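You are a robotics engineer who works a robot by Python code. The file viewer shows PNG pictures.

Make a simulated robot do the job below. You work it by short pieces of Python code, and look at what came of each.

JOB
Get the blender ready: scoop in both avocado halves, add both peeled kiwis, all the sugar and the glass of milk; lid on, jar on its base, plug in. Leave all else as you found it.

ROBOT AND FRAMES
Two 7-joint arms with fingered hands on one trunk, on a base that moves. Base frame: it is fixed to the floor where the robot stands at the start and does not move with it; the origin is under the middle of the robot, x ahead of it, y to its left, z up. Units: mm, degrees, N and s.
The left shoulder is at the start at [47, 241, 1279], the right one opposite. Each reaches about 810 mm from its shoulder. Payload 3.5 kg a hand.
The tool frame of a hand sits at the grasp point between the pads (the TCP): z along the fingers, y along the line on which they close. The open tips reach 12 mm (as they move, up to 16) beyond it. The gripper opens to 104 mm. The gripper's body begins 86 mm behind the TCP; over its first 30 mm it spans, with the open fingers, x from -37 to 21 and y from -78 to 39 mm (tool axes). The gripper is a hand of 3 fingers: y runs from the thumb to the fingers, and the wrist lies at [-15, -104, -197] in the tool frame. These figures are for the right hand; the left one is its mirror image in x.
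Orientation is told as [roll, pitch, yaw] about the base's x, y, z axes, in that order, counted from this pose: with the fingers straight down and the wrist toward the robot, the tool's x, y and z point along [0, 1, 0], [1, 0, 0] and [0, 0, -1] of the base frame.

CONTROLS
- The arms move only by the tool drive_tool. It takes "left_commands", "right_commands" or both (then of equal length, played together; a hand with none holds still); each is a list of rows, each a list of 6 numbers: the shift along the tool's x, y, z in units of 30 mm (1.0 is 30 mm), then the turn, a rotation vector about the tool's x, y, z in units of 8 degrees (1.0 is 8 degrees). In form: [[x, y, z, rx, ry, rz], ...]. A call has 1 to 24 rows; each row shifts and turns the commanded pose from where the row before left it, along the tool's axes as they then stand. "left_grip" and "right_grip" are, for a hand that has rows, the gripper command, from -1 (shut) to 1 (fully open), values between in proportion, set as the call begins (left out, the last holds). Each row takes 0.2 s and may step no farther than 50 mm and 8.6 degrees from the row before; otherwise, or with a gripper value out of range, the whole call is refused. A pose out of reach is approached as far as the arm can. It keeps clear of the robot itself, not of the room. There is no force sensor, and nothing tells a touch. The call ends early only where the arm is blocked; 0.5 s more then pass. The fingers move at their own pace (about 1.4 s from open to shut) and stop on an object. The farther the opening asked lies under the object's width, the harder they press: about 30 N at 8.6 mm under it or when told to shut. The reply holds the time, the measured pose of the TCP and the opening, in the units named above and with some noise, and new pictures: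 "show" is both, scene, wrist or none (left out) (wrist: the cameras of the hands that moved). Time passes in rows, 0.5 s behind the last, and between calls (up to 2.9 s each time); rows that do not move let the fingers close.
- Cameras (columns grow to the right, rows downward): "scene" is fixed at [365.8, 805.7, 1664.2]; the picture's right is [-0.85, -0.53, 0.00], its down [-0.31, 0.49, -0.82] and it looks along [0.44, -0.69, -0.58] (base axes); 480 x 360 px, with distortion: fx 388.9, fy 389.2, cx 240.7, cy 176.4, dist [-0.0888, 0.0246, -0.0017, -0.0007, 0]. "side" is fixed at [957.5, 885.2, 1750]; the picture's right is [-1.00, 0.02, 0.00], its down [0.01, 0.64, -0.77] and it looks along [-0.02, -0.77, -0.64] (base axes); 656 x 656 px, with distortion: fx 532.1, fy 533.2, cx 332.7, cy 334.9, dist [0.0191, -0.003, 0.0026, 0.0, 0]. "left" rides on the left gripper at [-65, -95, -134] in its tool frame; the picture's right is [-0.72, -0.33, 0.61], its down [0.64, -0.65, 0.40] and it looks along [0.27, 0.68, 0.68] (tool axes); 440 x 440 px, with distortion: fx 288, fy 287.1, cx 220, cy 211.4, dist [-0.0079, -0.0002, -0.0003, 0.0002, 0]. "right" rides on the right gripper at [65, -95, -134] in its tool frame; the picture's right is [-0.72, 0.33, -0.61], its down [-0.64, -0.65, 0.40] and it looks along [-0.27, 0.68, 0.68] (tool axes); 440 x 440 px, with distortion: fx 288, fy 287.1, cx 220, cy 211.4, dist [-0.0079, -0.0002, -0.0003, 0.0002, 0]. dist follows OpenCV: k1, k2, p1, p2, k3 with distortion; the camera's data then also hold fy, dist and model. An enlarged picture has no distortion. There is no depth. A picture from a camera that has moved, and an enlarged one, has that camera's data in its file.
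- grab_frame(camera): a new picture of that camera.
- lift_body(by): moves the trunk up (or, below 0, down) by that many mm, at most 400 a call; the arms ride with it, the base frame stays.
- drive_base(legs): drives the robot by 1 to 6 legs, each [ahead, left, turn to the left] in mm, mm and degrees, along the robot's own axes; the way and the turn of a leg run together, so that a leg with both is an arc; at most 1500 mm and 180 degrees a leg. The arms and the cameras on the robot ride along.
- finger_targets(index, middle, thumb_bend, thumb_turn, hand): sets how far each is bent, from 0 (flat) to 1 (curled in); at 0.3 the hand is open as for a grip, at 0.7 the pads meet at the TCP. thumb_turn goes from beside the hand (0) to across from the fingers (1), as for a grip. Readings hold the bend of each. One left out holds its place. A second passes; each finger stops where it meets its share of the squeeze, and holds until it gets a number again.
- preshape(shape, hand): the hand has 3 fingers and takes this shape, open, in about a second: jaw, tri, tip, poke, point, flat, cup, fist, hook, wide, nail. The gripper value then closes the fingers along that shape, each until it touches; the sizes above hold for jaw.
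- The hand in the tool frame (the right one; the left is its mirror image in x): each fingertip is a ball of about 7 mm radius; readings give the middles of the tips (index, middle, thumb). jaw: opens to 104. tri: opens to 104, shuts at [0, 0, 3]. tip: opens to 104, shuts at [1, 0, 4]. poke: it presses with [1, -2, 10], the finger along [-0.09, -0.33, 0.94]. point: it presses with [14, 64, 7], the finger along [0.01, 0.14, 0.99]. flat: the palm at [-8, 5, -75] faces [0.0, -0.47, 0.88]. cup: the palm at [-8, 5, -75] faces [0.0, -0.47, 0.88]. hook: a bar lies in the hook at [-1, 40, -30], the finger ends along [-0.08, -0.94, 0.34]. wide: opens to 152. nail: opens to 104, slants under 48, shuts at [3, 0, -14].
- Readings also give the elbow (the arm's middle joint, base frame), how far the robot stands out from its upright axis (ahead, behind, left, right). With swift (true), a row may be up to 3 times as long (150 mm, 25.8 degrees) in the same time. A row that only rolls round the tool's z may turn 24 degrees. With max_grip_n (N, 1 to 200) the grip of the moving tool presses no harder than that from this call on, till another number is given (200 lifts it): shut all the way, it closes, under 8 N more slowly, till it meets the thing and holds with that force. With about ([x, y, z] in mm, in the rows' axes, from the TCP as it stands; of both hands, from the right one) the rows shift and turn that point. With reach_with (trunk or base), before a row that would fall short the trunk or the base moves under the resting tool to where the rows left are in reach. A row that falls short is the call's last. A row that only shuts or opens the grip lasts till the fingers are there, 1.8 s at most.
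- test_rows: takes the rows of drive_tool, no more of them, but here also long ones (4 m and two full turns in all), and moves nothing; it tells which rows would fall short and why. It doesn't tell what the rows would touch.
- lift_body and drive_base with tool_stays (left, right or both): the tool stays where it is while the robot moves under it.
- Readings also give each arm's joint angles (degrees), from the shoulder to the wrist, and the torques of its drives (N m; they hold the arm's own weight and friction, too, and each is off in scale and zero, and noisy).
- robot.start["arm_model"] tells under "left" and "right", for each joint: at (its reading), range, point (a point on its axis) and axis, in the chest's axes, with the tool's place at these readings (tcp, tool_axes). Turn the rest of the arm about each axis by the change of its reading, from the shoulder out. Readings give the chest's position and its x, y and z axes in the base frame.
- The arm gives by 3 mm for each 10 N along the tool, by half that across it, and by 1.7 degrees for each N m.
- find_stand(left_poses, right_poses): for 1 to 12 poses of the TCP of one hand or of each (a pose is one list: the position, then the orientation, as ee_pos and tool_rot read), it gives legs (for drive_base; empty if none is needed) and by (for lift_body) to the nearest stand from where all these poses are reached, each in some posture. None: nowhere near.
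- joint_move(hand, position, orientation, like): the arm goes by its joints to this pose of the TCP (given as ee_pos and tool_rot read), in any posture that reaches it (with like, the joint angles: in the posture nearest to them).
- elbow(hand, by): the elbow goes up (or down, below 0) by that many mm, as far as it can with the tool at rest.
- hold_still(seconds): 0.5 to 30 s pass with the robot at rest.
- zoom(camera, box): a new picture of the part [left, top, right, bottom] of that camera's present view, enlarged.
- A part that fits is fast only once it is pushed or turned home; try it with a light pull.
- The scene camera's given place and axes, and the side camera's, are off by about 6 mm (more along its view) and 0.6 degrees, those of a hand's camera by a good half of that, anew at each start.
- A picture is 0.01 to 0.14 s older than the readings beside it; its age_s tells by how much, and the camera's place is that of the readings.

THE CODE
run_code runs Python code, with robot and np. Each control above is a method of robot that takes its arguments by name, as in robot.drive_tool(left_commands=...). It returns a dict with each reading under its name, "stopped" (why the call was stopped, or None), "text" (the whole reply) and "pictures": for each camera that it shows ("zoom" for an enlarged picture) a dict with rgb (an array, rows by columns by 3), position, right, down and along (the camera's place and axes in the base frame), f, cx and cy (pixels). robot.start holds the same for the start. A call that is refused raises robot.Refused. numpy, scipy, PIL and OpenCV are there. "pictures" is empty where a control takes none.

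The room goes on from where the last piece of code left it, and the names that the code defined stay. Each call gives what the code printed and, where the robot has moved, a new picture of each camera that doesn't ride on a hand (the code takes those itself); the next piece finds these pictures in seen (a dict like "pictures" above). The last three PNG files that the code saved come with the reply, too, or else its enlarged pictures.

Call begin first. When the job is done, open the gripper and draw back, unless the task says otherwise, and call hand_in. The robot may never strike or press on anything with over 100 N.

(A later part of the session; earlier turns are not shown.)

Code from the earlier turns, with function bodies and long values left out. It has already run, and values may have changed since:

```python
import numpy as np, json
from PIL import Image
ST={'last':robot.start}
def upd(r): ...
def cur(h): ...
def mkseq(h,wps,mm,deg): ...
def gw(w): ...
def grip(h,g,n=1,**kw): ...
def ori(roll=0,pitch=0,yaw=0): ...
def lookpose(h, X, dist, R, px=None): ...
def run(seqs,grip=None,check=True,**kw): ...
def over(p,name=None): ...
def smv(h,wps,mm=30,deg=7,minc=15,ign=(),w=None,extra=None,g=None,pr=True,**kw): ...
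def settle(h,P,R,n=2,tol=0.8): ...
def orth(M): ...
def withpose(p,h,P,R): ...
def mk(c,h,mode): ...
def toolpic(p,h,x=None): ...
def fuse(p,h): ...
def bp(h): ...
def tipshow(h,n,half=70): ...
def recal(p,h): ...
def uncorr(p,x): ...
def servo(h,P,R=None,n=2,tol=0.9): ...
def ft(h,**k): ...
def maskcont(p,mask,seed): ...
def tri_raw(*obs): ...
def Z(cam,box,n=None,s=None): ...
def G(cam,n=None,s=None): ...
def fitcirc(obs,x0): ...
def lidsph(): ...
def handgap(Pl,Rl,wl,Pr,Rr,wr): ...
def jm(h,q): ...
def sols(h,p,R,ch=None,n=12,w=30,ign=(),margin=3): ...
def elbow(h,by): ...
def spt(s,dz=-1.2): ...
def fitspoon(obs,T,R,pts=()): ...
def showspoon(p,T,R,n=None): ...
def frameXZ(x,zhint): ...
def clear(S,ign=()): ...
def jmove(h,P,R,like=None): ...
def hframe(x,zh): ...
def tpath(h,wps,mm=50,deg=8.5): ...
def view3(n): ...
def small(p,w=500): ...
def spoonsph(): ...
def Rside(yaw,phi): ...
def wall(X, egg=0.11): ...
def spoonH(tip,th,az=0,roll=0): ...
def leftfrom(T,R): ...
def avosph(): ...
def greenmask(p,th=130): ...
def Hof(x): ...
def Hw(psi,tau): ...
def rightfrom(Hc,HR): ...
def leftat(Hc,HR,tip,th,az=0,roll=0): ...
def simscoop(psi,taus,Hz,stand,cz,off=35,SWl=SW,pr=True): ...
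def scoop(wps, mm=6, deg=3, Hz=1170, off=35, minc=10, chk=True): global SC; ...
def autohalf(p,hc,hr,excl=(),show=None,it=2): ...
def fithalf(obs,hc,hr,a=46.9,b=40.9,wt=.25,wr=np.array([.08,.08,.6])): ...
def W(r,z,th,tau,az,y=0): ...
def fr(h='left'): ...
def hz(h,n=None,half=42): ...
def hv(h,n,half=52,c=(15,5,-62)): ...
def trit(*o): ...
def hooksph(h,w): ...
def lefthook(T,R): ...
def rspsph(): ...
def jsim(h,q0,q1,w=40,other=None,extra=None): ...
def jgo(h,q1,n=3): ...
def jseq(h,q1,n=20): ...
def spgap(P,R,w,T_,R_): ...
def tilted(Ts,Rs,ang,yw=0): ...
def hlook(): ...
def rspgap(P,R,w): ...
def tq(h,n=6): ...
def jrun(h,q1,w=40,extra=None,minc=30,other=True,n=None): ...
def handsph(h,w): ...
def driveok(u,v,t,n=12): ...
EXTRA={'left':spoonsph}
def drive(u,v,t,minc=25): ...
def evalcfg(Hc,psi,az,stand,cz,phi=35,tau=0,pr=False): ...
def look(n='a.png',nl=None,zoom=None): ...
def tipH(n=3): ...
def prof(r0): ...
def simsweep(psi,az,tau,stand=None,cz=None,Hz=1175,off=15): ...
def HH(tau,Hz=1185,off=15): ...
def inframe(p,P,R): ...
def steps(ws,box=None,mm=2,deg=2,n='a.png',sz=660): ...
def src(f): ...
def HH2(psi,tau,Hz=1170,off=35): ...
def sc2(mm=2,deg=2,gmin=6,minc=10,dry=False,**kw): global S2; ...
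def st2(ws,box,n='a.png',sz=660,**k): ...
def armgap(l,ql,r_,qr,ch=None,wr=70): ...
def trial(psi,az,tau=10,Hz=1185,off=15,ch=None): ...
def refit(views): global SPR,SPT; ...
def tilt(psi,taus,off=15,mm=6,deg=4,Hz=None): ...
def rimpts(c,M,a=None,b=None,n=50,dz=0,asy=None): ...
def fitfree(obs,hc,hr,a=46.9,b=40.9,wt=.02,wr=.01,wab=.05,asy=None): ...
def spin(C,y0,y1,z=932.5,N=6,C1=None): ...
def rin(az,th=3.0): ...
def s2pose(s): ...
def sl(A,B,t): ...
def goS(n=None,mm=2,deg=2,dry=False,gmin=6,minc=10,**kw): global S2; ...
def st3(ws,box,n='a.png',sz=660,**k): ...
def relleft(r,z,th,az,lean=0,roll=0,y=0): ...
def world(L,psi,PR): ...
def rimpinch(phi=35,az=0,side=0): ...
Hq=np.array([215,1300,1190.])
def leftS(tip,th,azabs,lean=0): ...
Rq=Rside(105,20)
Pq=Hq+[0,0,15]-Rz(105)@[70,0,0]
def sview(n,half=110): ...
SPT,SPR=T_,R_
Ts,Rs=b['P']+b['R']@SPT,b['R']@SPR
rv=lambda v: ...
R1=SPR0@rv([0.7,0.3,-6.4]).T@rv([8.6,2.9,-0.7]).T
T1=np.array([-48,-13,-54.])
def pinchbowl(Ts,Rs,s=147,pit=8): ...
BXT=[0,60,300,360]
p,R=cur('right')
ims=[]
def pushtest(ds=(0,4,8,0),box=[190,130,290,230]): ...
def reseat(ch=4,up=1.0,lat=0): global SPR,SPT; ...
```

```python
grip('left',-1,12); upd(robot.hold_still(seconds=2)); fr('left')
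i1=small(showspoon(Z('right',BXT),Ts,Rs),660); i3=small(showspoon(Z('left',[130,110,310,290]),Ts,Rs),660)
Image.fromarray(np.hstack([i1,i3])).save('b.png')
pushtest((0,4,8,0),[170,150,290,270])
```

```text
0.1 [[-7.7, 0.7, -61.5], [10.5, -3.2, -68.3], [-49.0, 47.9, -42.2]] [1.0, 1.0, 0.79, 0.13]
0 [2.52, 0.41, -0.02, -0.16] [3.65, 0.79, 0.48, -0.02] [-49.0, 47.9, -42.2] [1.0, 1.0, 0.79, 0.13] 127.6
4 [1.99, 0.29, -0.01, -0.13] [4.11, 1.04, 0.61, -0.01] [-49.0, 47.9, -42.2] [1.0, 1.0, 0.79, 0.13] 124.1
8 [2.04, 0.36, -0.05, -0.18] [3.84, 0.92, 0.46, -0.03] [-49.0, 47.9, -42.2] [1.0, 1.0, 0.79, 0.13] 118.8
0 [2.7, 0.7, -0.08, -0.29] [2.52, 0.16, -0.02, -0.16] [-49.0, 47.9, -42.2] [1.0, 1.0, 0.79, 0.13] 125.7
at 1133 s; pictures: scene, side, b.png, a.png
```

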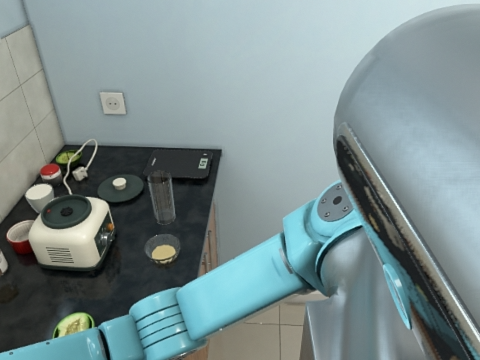

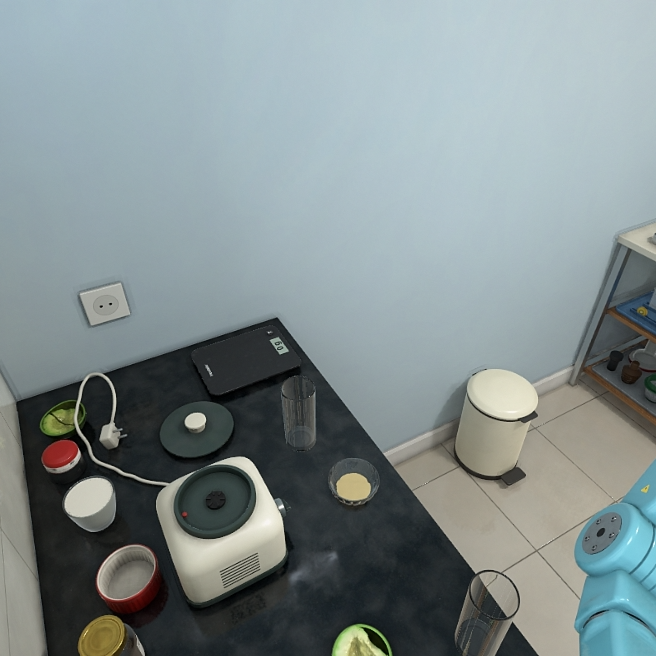

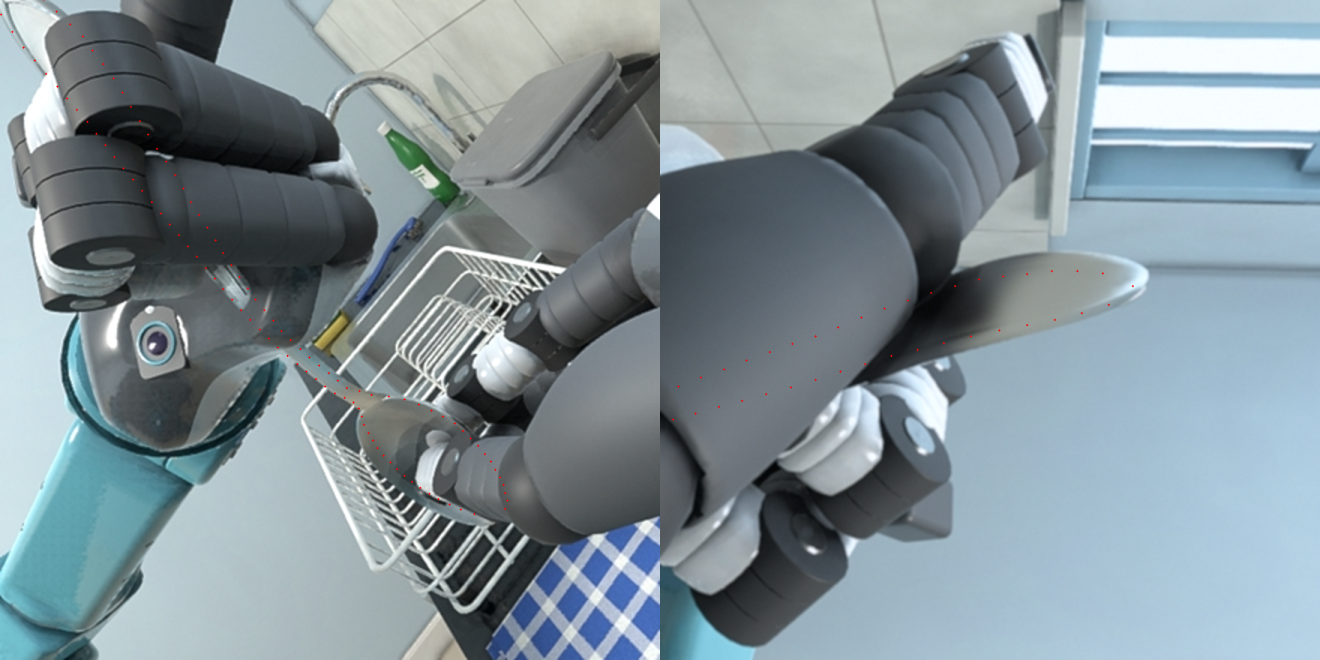

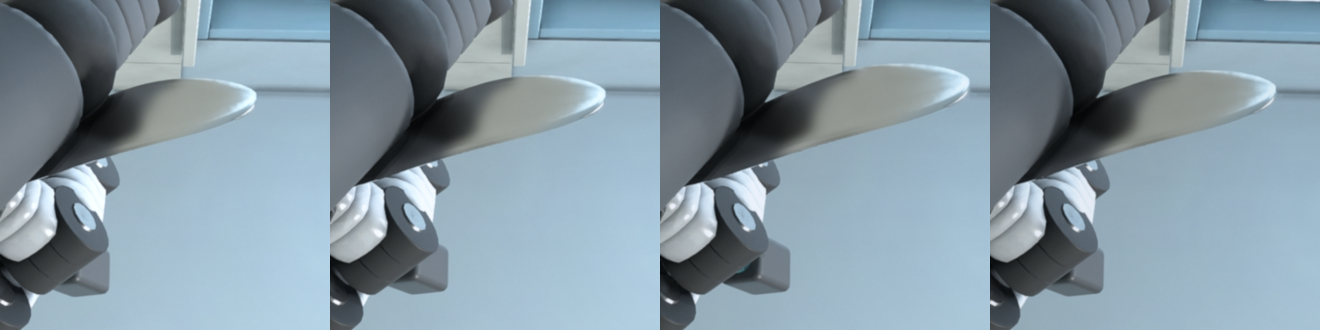

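```python
ft('left',thumb_bend=1.0,thumb_turn=0.3); upd(robot.hold_still(seconds=2)); fr('left')
i1=small(showspoon(Z('right',BXT),Ts,Rs),660); i3=small(showspoon(Z('left',[130,110,310,290]),Ts,Rs),660)
Image.fromarray(np.hstack([i1,i3])).save('b.png')
pushtest((0,5,10,0),[170,150,290,270])
```

```text
{'thumb_bend': 1.0, 'thumb_turn': 0.3} [[-8.0, -1.4, -64.2], [10.8, -3.3, -70.1], [-46.6, 41.3, -38.9]] [1.0, 1.0, 0.91, 0.16]
47.4 [[-8.0, -1.4, -64.2], [10.8, -3.3, -70.1], [-46.6, 41.3, -38.9]] [1.0, 1.0, 0.83, 0.16]
0 [2.55, 0.52, -0.22, -0.31] [3.33, 0.4, -0.07, -0.1] [-46.6, 41.3, -38.9] [1.0, 1.0, 0.83, 0.16] 126.6
5 [1.73, 0.13, -0.23, -0.18] [4.58, 1.18, 0.42, -0.02] [-46.6, 41.3, -38.9] [1.0, 1.0, 0.83, 0.16] 124.7
10 [1.52, 0.21, -0.09, -0.22] [3.78, 1.18, 0.56, 0.07] [-47.8, 41.4, -38.8] [1.0, 1.0, 0.83, 0.16] 117.3
0 [2.71, 0.46, -0.05, -0.2] [2.87, 0.39, 0.04, -0.11] [-46.9, 41.1, -39.1] [1.0, 1.0, 0.83, 0.16] 125.7
at 1139 s; pictures: scene, side, b.png, a.png
```

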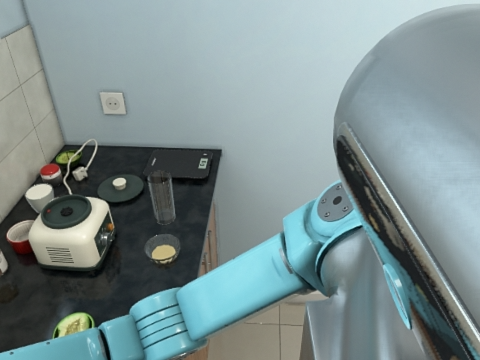

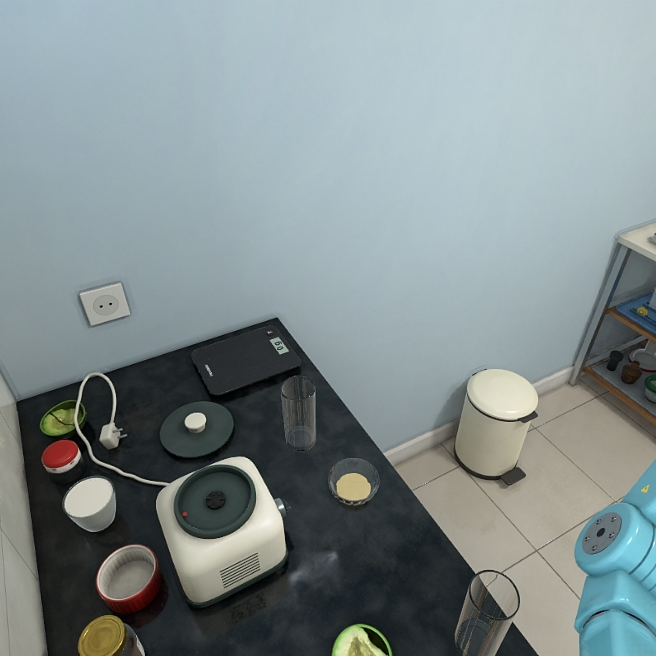

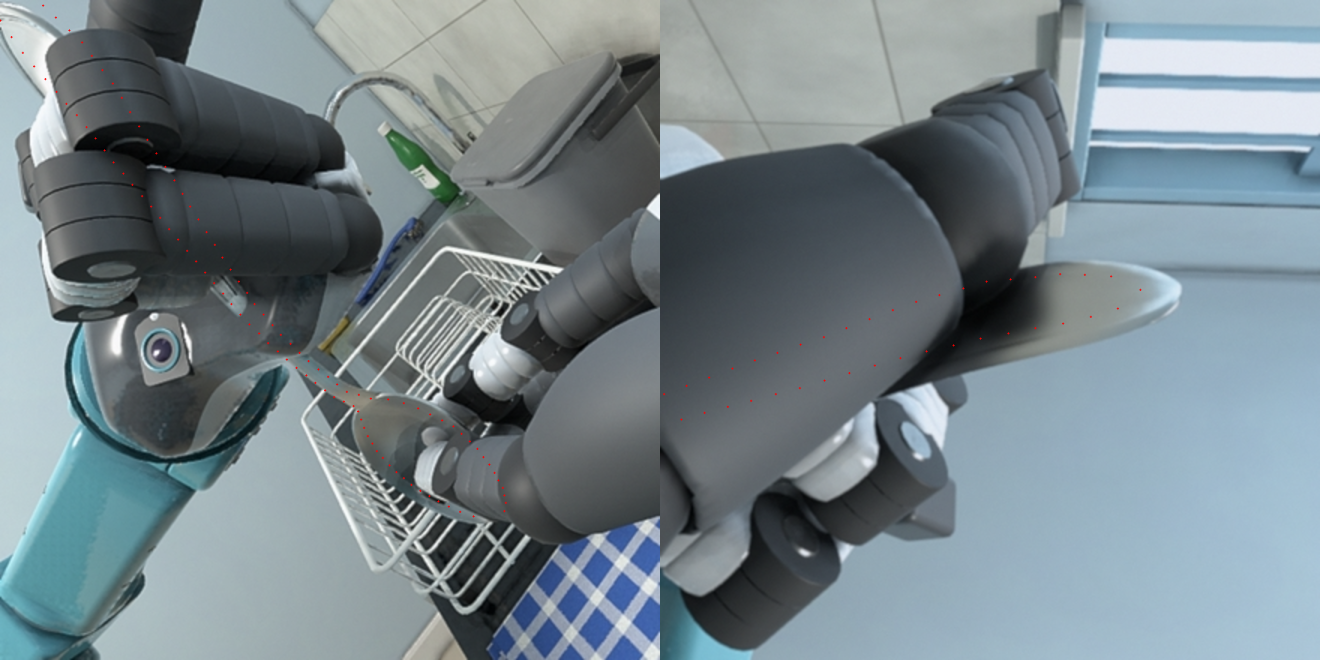

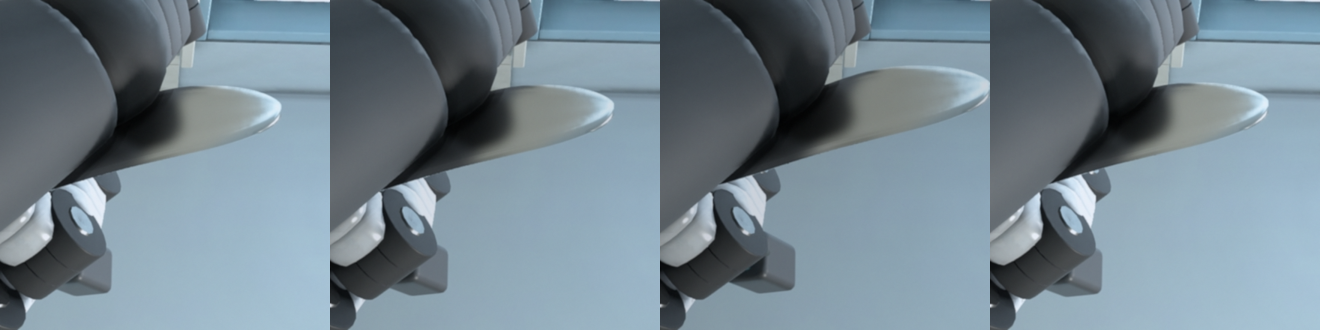

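```python
grip('left',-0.85,5,max_grip_n=200)
P,R=cur('left'); run({'left':mkseq('left',[(P-Rs[:,0]*24,R)],3,3)}); SPT=SPT+SPR[:,0]*24
grip('left',-1,10); ft('left',thumb_bend=0.8,thumb_turn=0.45); ft('left',thumb_bend=1.0,thumb_turn=0.45); upd(robot.hold_still(seconds=2)); fr('left'); fr('right')
i1=small(showspoon(Z('right',[0,0,330,330]),Ts,Rs),660); i3=small(showspoon(Z('left',[130,110,310,290]),Ts,Rs),660)
Image.fromarray(np.hstack([i1,i3])).save('b.png')
```

```text
{'thumb_bend': 0.8, 'thumb_turn': 0.45} [[-8.0, -0.2, -64.5], [10.1, -2.1, -64.5], [-59.0, 32.5, -36.8]] [1.0, 1.0, 0.87, 0.17]
{'thumb_bend': 1.0, 'thumb_turn': 0.45} [[-8.0, -0.2, -64.5], [10.1, -2.1, -64.5], [-36.0, 38.3, -43.7]] [1.0, 1.0, 0.99, 0.2]
37.4 [[-8.0, -0.2, -64.5], [10.1, -2.1, -64.5], [-36.0, 38.3, -43.7]] [1.0, 1.0, 1.0, 0.2]
0.1 [[5.9, 5.0, 4.3], [-11.0, 3.5, 2.1], [-0.4, -6.6, 2.5]] [0.7, 0.71, 0.7, 1.0]
at 1149 s; pictures: scene, side, b.png
```

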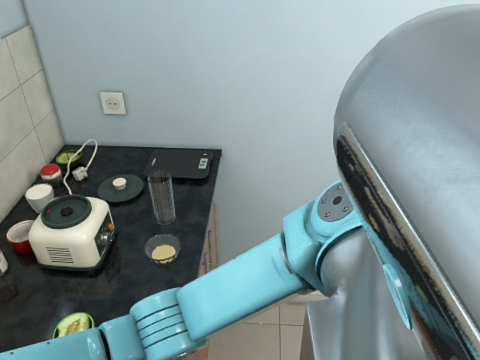

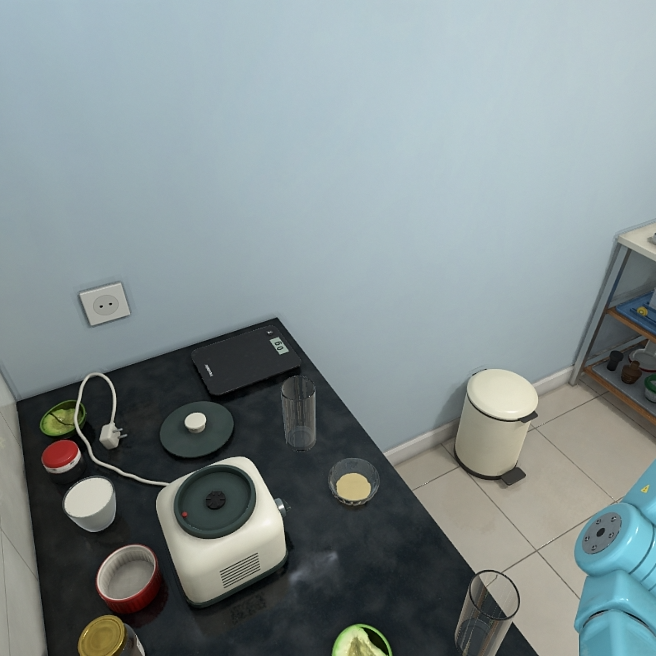

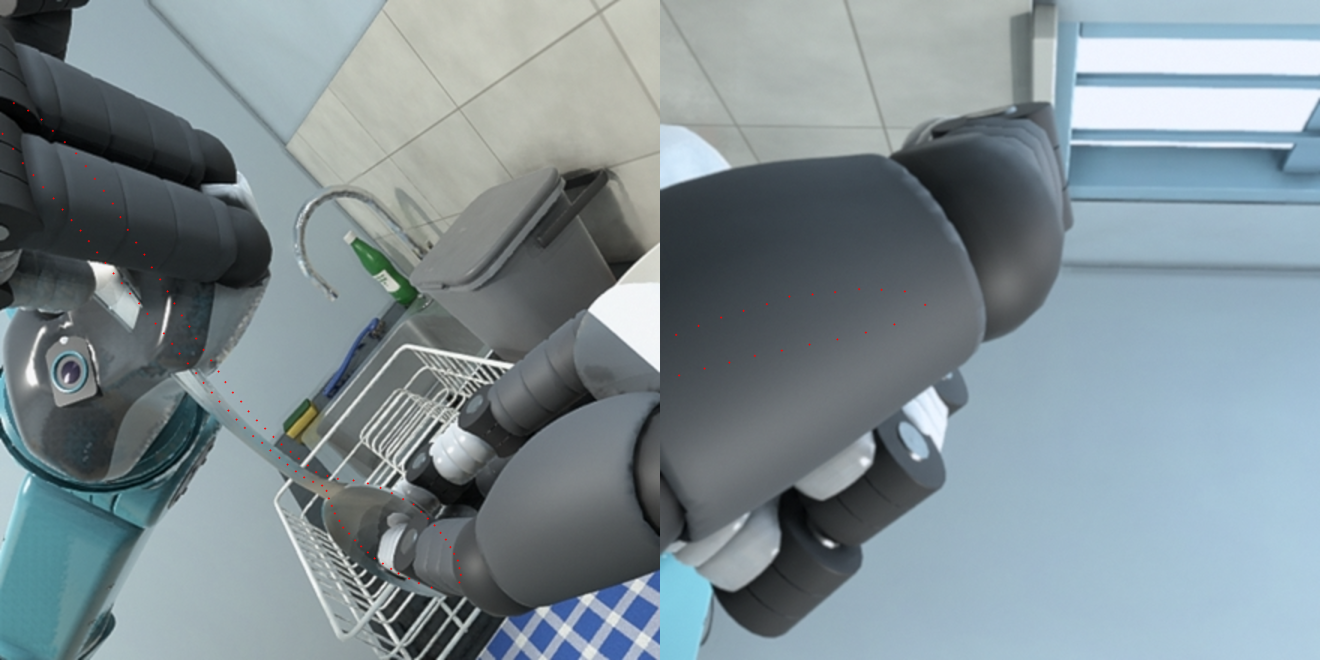

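```python
ims=[]
ft('left',thumb_bend=0.35,thumb_turn=0.45); upd(robot.hold_still(seconds=2)); fr('left'); ims.append(small(showspoon(Z('left',[100,80,400,380]),Ts,Rs),440))
ft('left',thumb_bend=0.75); upd(robot.hold_still(seconds=1)); fr('left'); ims.append(small(showspoon(Z('left',[100,80,400,380]),Ts,Rs),440))
ft('left',thumb_bend=1.0); upd(robot.hold_still(seconds=2)); fr('left'); ims.append(small(showspoon(Z('left',[100,80,400,380]),Ts,Rs),440))
Image.fromarray(np.hstack(ims)).save('a.png')
```

```text
{'thumb_bend': 0.35, 'thumb_turn': 0.45} [[-8.0, -0.2, -64.5], [10.1, -2.1, -64.5], [-85.0, -40.7, -30.8]] [1.0, 1.0, 0.34, 0.37]
77.5 [[-8.0, -0.2, -64.5], [10.1, -2.1, -64.5], [-76.1, -48.5, -23.8]] [1.0, 1.0, 0.34, 0.46]
{'thumb_bend': 0.75} [[-6.4, -1.2, -64.0], [10.1, -2.1, -64.5], [-56.1, 10.7, -17.4]] [1.0, 1.0, 0.89, 0.52]
53.5 [[-6.4, -1.2, -64.0], [10.1, -2.1, -64.5], [-59.6, 1.6, -19.3]] [1.0, 1.0, 0.74, 0.49]
{'thumb_bend': 1.0} [[-6.4, -1.2, -64.0], [10.1, -2.1, -64.5], [-57.9, 15.6, -24.5]] [1.0, 1.0, 0.86, 0.43]
49.4 [[-6.4, -1.2, -64.0], [10.1, -2.1, -64.5], [-53.2, 14.0, -20.6]] [1.0, 1.0, 0.85, 0.52]
at 1157 s; pictures: scene, side, a.png
```

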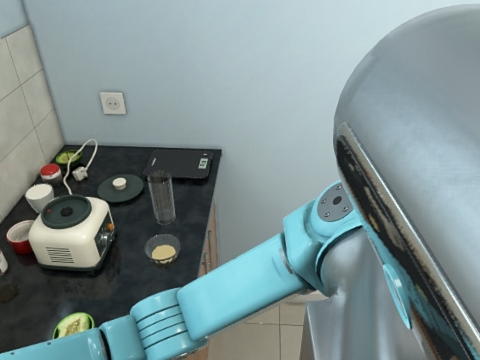

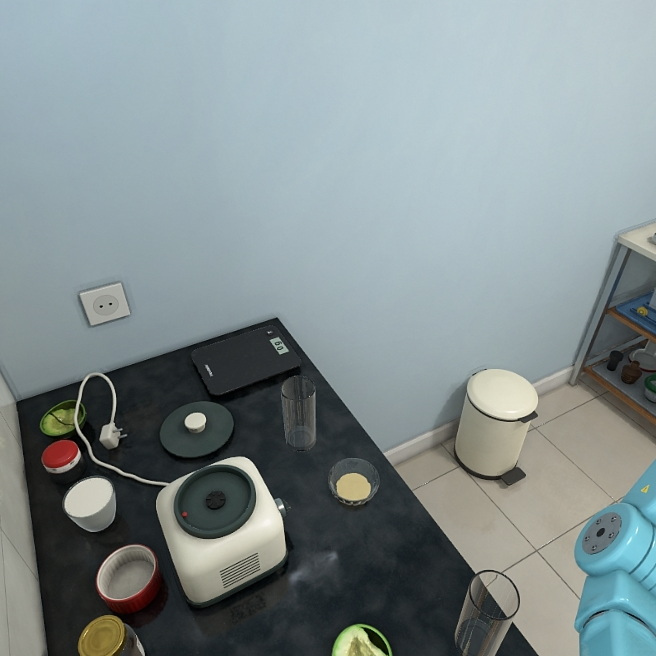

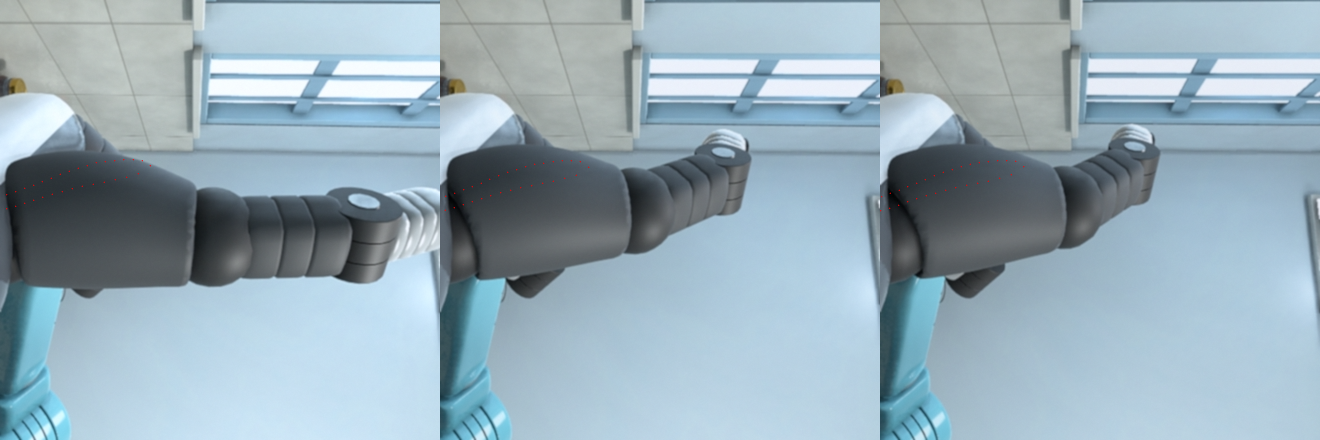

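```python
def pushto(ds,lim=2.6,ax=None):
    p,R=cur('right'); ax=-Rs[:,0] if ax is None else ax
    for d in ds:
        run({'right':[(p+ax*d,R)]*2},check=False); L=ST['last']; print(d,L['left_joint torques'][3:],L['right_joint torques'][3:],L['left_fingertips'][2],L['left_bend'],round((bp('right')[0]-bp('left')[0])@Rs[:,0],1),L['right_fingertips'][2])
        if L['right_joint torques'][4]>lim: break
    return p,R
p_,R_=pushto([0,4,8,12,16,20,24])
i1=small(showspoon(Z('right',[0,0,330,330]),Ts,Rs),660); i3=small(showspoon(Z('left',[100,80,400,380]),Ts,Rs),660)
Image.fromarray(np.hstack([i1,i3])).save('b.png')
```

```text
0 [2.61, 0.39, 0.29, 0.12] [3.6, 1.01, 1.15, 0.05] [-53.2, 14.0, -20.6] [1.0, 1.0, 0.85, 0.52] 152.4 [-0.4, -6.6, 2.5]
4 [2.18, 0.12, 0.4, 0.27] [4.41, 1.46, 1.38, 0.24] [-53.2, 14.0, -20.6] [1.0, 1.0, 0.85, 0.52] 150.7 [-0.4, -6.6, 2.5]
  dev right [-1.4 -1.9 -3.5] 0.2
8 [1.8, -0.09, 0.43, 0.28] [5.15, 1.95, 1.69, 0.27] [-53.2, 14.0, -20.6] [1.0, 1.0, 0.85, 0.52] 150.1 [-0.9, -6.9, 3.5]
12 [2.55, 0.33, 0.32, 0.14] [3.98, 1.17, 1.33, 0.09] [-53.2, 14.0, -20.6] [1.0, 1.0, 0.85, 0.52] 140.8 [-1.4, -5.4, 2.4]
16 [2.16, 0.05, 0.46, 0.21] [4.53, 1.56, 1.62, 0.18] [-53.2, 14.0, -20.6] [1.0, 1.0, 0.85, 0.52] 139.8 [-1.2, -6.0, 2.7]
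20 [2.33, 0.31, 0.33, 0.1] [4.26, 1.21, 1.44, 0.2] [-53.2, 14.0, -20.6] [1.0, 1.0, 0.85, 0.52] 133.4 [-1.2, -6.0, 2.7]
24 [2.09, 0.09, 0.53, 0.14] [4.55, 1.62, 1.8, 0.27] [-53.2, 14.0, -20.6] [1.0, 1.0, 0.85, 0.52] 132.8 [-1.2, -6.0, 2.7]
at 1161 s; pictures: scene, side, b.png
```

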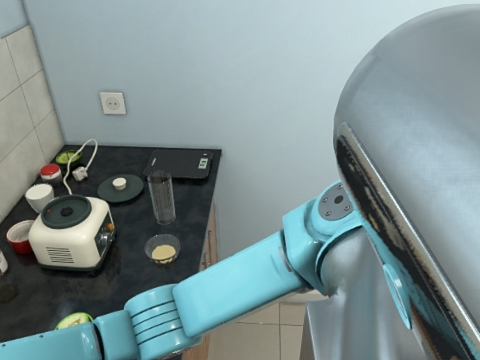

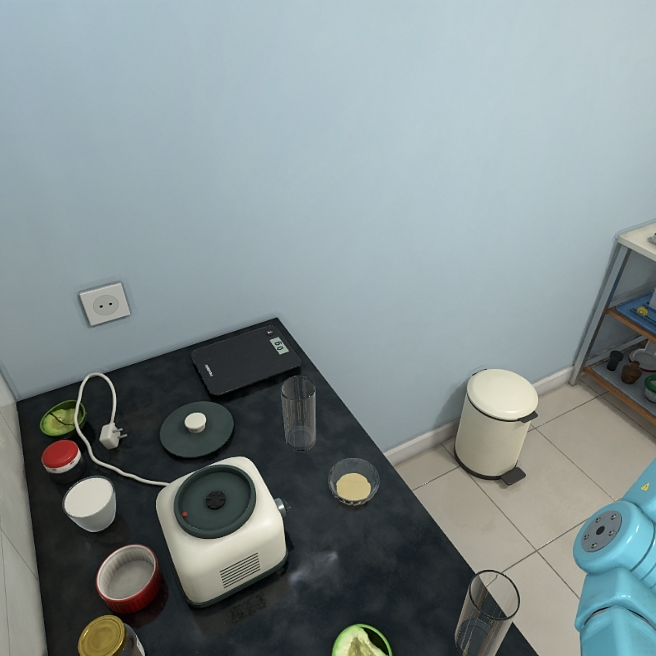

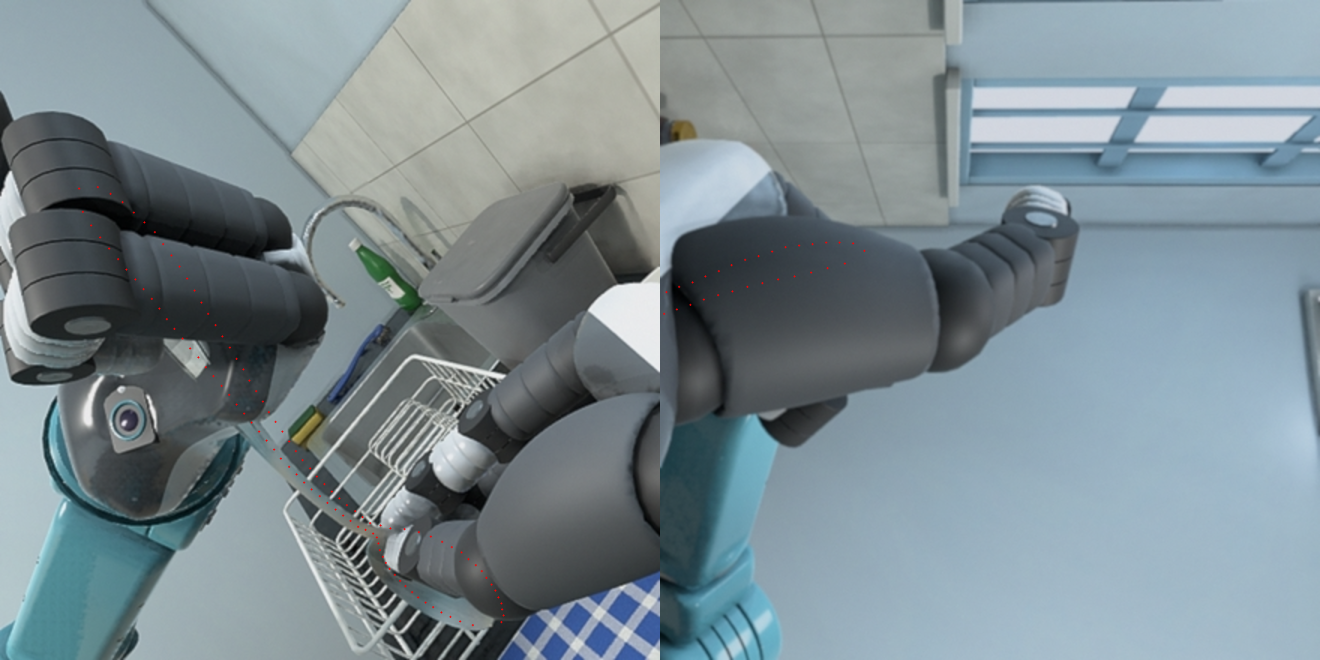

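```python
p,R=cur('right'); run({'right':[(p+Rs[:,0]*4,R)]*2},check=False)
p_,R_=pushto([0,-3,-6,-9,-12,-15])
i1=small(showspoon(Z('right',[0,0,330,330]),Ts,Rs),660); i3=small(showspoon(Z('left',[100,80,400,380]),Ts,Rs),660)
Image.fromarray(np.hstack([i1,i3])).save('b.png'); fr('left')
```

```text
0 [2.57, 0.29, 0.41, 0.1] [3.82, 1.04, 1.36, 0.19] [-53.2, 14.0, -20.6] [1.0, 1.0, 0.85, 0.52] 132.4 [-1.2, -6.0, 2.7]
-3 [2.89, 0.46, 0.33, 0.04] [3.1, 0.74, 1.11, 0.09] [-53.2, 14.0, -20.6] [1.0, 1.0, 0.85, 0.52] 133.4 [1.0, -5.6, 3.0]
-6 [3.2, 0.57, 0.28, -0.01] [2.8, 0.32, 0.98, 0.03] [-53.2, 14.0, -20.6] [1.0, 1.0, 0.86, 0.52] 134.6 [1.0, -5.6, 3.0]
-9 [3.48, 0.8, 0.21, -0.07] [2.03, -0.08, 0.53, -0.08] [-52.9, 14.8, -21.4] [1.0, 1.0, 0.86, 0.52] 137.0 [1.1, -5.8, 3.1]
  dev right [-0.1 -1.2  2.9] 0.4
-12 [3.61, 0.71, 0.25, 0.04] [2.15, -0.05, 0.64, -0.05] [-52.9, 14.8, -21.4] [1.0, 1.0, 0.86, 0.52] 140.8 [3.3, -5.2, 2.8]
-15 [3.45, 0.66, 0.17, 0.05] [2.01, 0.07, 0.54, -0.04] [-52.9, 14.8, -21.4] [1.0, 1.0, 0.86, 0.52] 144.7 [2.5, -4.6, 1.9]
49.8 [[-6.4, -1.2, -64.0], [10.1, -2.1, -64.5], [-52.9, 14.8, -21.4]] [1.0, 1.0, 0.86, 0.52]
at 1166 s; pictures: scene, side, b.png
```

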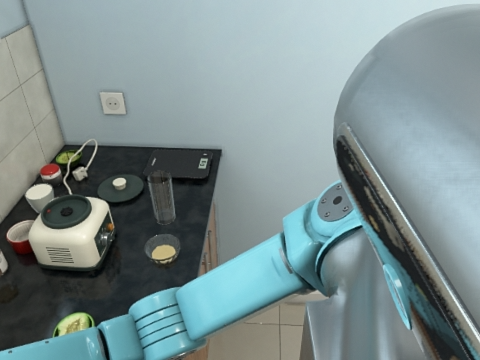

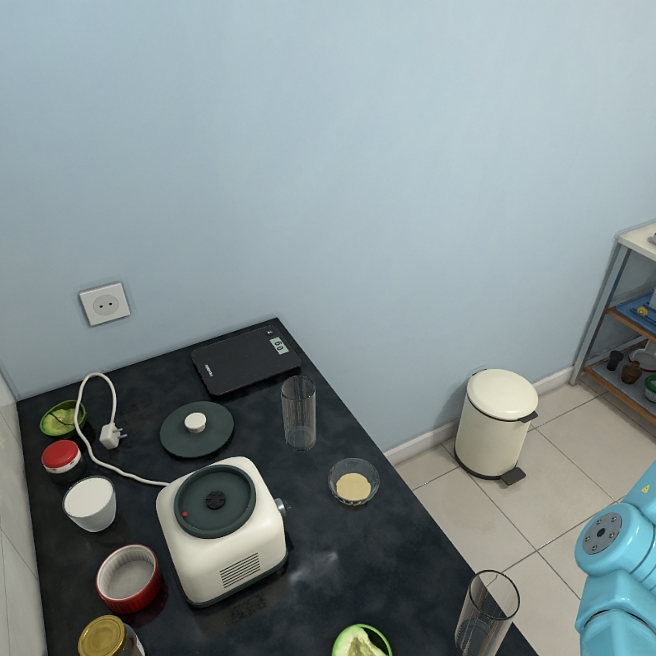

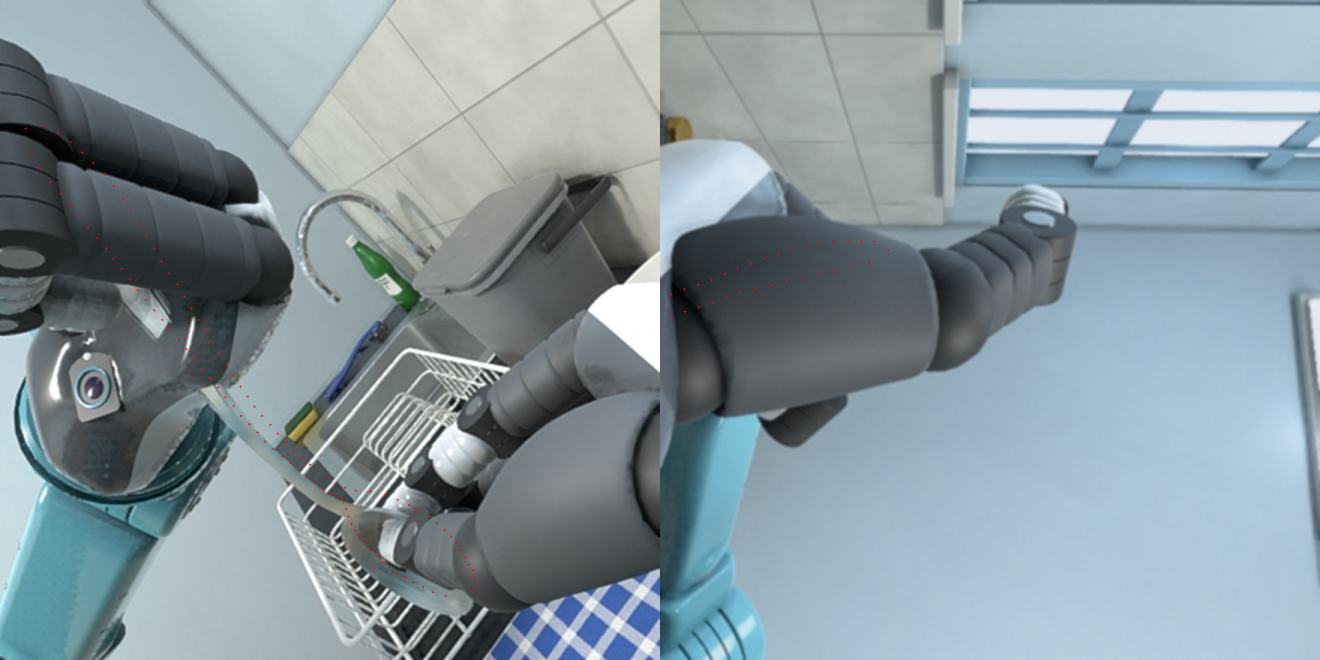

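```python
p,R=cur('right'); run({'right':[(p-Rs[:,0]*5,R)]*2},check=False)
grip('right',gw(50),4); upd(robot.hold_still(seconds=1)); fr('left')
p,R=cur('right'); smv('right',[(p-R[:,2]*50-[0,0,10],R),(Pq+[0,0,-15],Rq)],8,5,w=50)
PA1,B1=sview('a.png',110)
smv('left',[leftS(Hq+[10,10,-15],50,60)],12,5,w=0,extra=spoonsph(),pr=False)
PA2,B2=sview('b.png',100); fr('left')
```

```text
48.9 [[-6.8, -1.7, -64.4], [10.1, -2.1, -64.5], [-49.8, 16.7, -21.4]] [1.0, 1.0, 0.89, 0.53]
right ikerr 0.2 q [ 41.4  15.3 -38.7  94.8  68.3 -46.7  49.2] elb [ -19.5  853.4 1144.7] [('glassA', (80, 11, 49)), ('jar', (80, 12, 18)), ('jhandle', (87, 12, 19)), ('spout', (100, 6, 36))]
48.9 [[-6.8, -1.7, -64.4], [10.1, -2.1, -64.5], [-49.8, 16.7, -21.4]] [1.0, 1.0, 0.89, 0.53]
at 1176 s; pictures: scene, side, a.png, b.png
```

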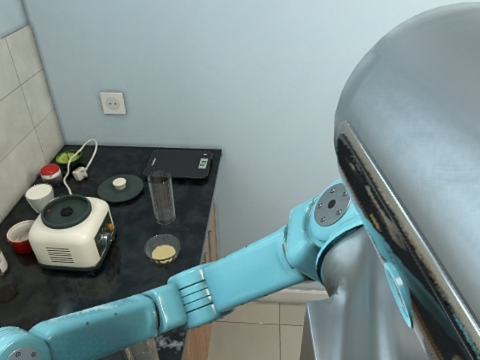

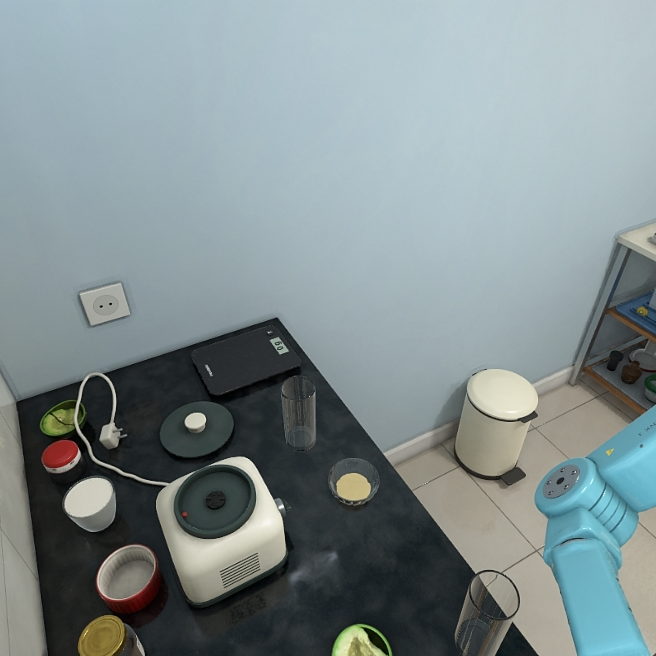

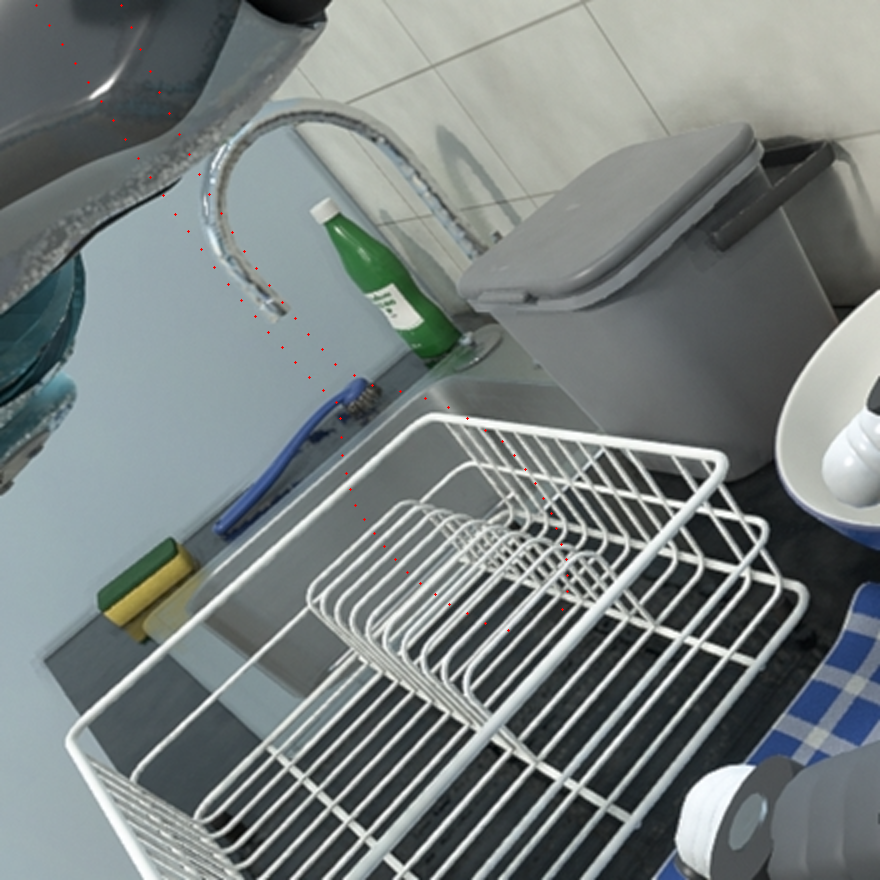

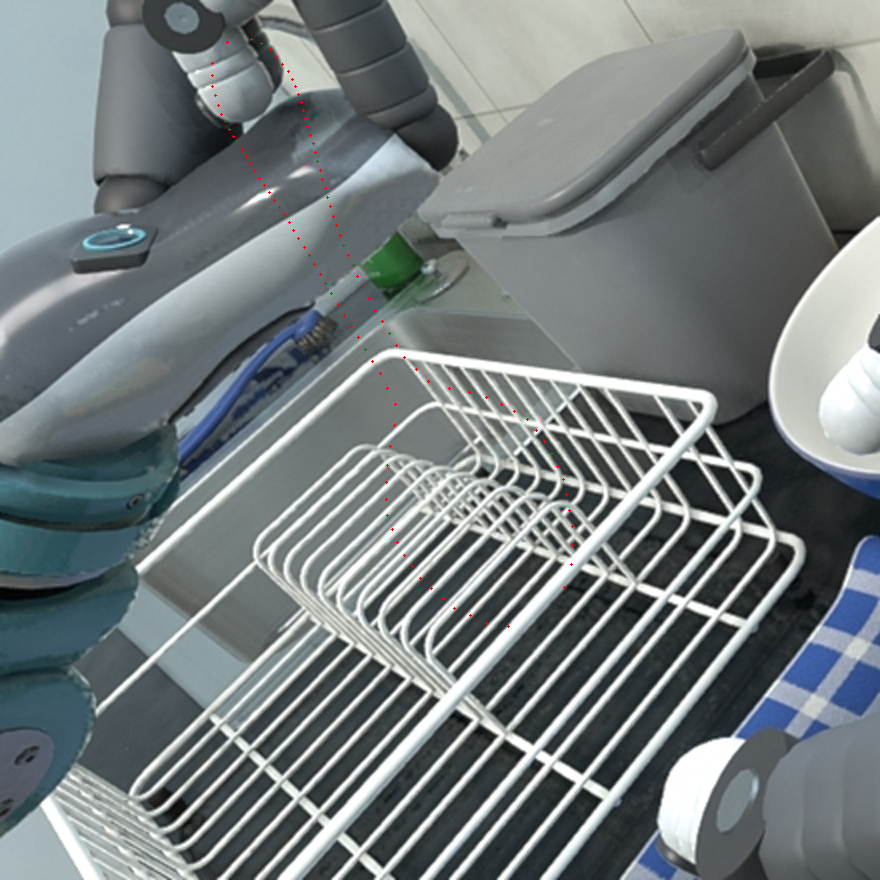

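```python
EXTRA.pop('left',None)
P,R=cur('left'); smv('left',[(P+[-40,130,40],R)],15,5,w=0,pr=False)
X=np.array([230,1290,901.]); Rl=ori(0,15,20); Pl=lookpose('right',X,400,Rl,(130,180)); print(Pl)
smv('right',[(Pl+[0,0,40],Rl)],15,6,w=50,minc=20)
a=G('right',s=2); Image.fromarray(over(a)).save('a.png')
```

```text
[ 160.6 1184.7 1114.2]
right ikerr 0.0 q [  73.8    8.7  -67.3   99.5   54.1 -101.    58.5] elb [  65.3  895.9 1276.3] [('jar', (57, 9, 19)), ('jhandle', (81, 4, 19)), ('glassA', (84, 0, 49)), ('spout', (107, 0, 11))]
at 1181 s; pictures: scene, side, a.png
```

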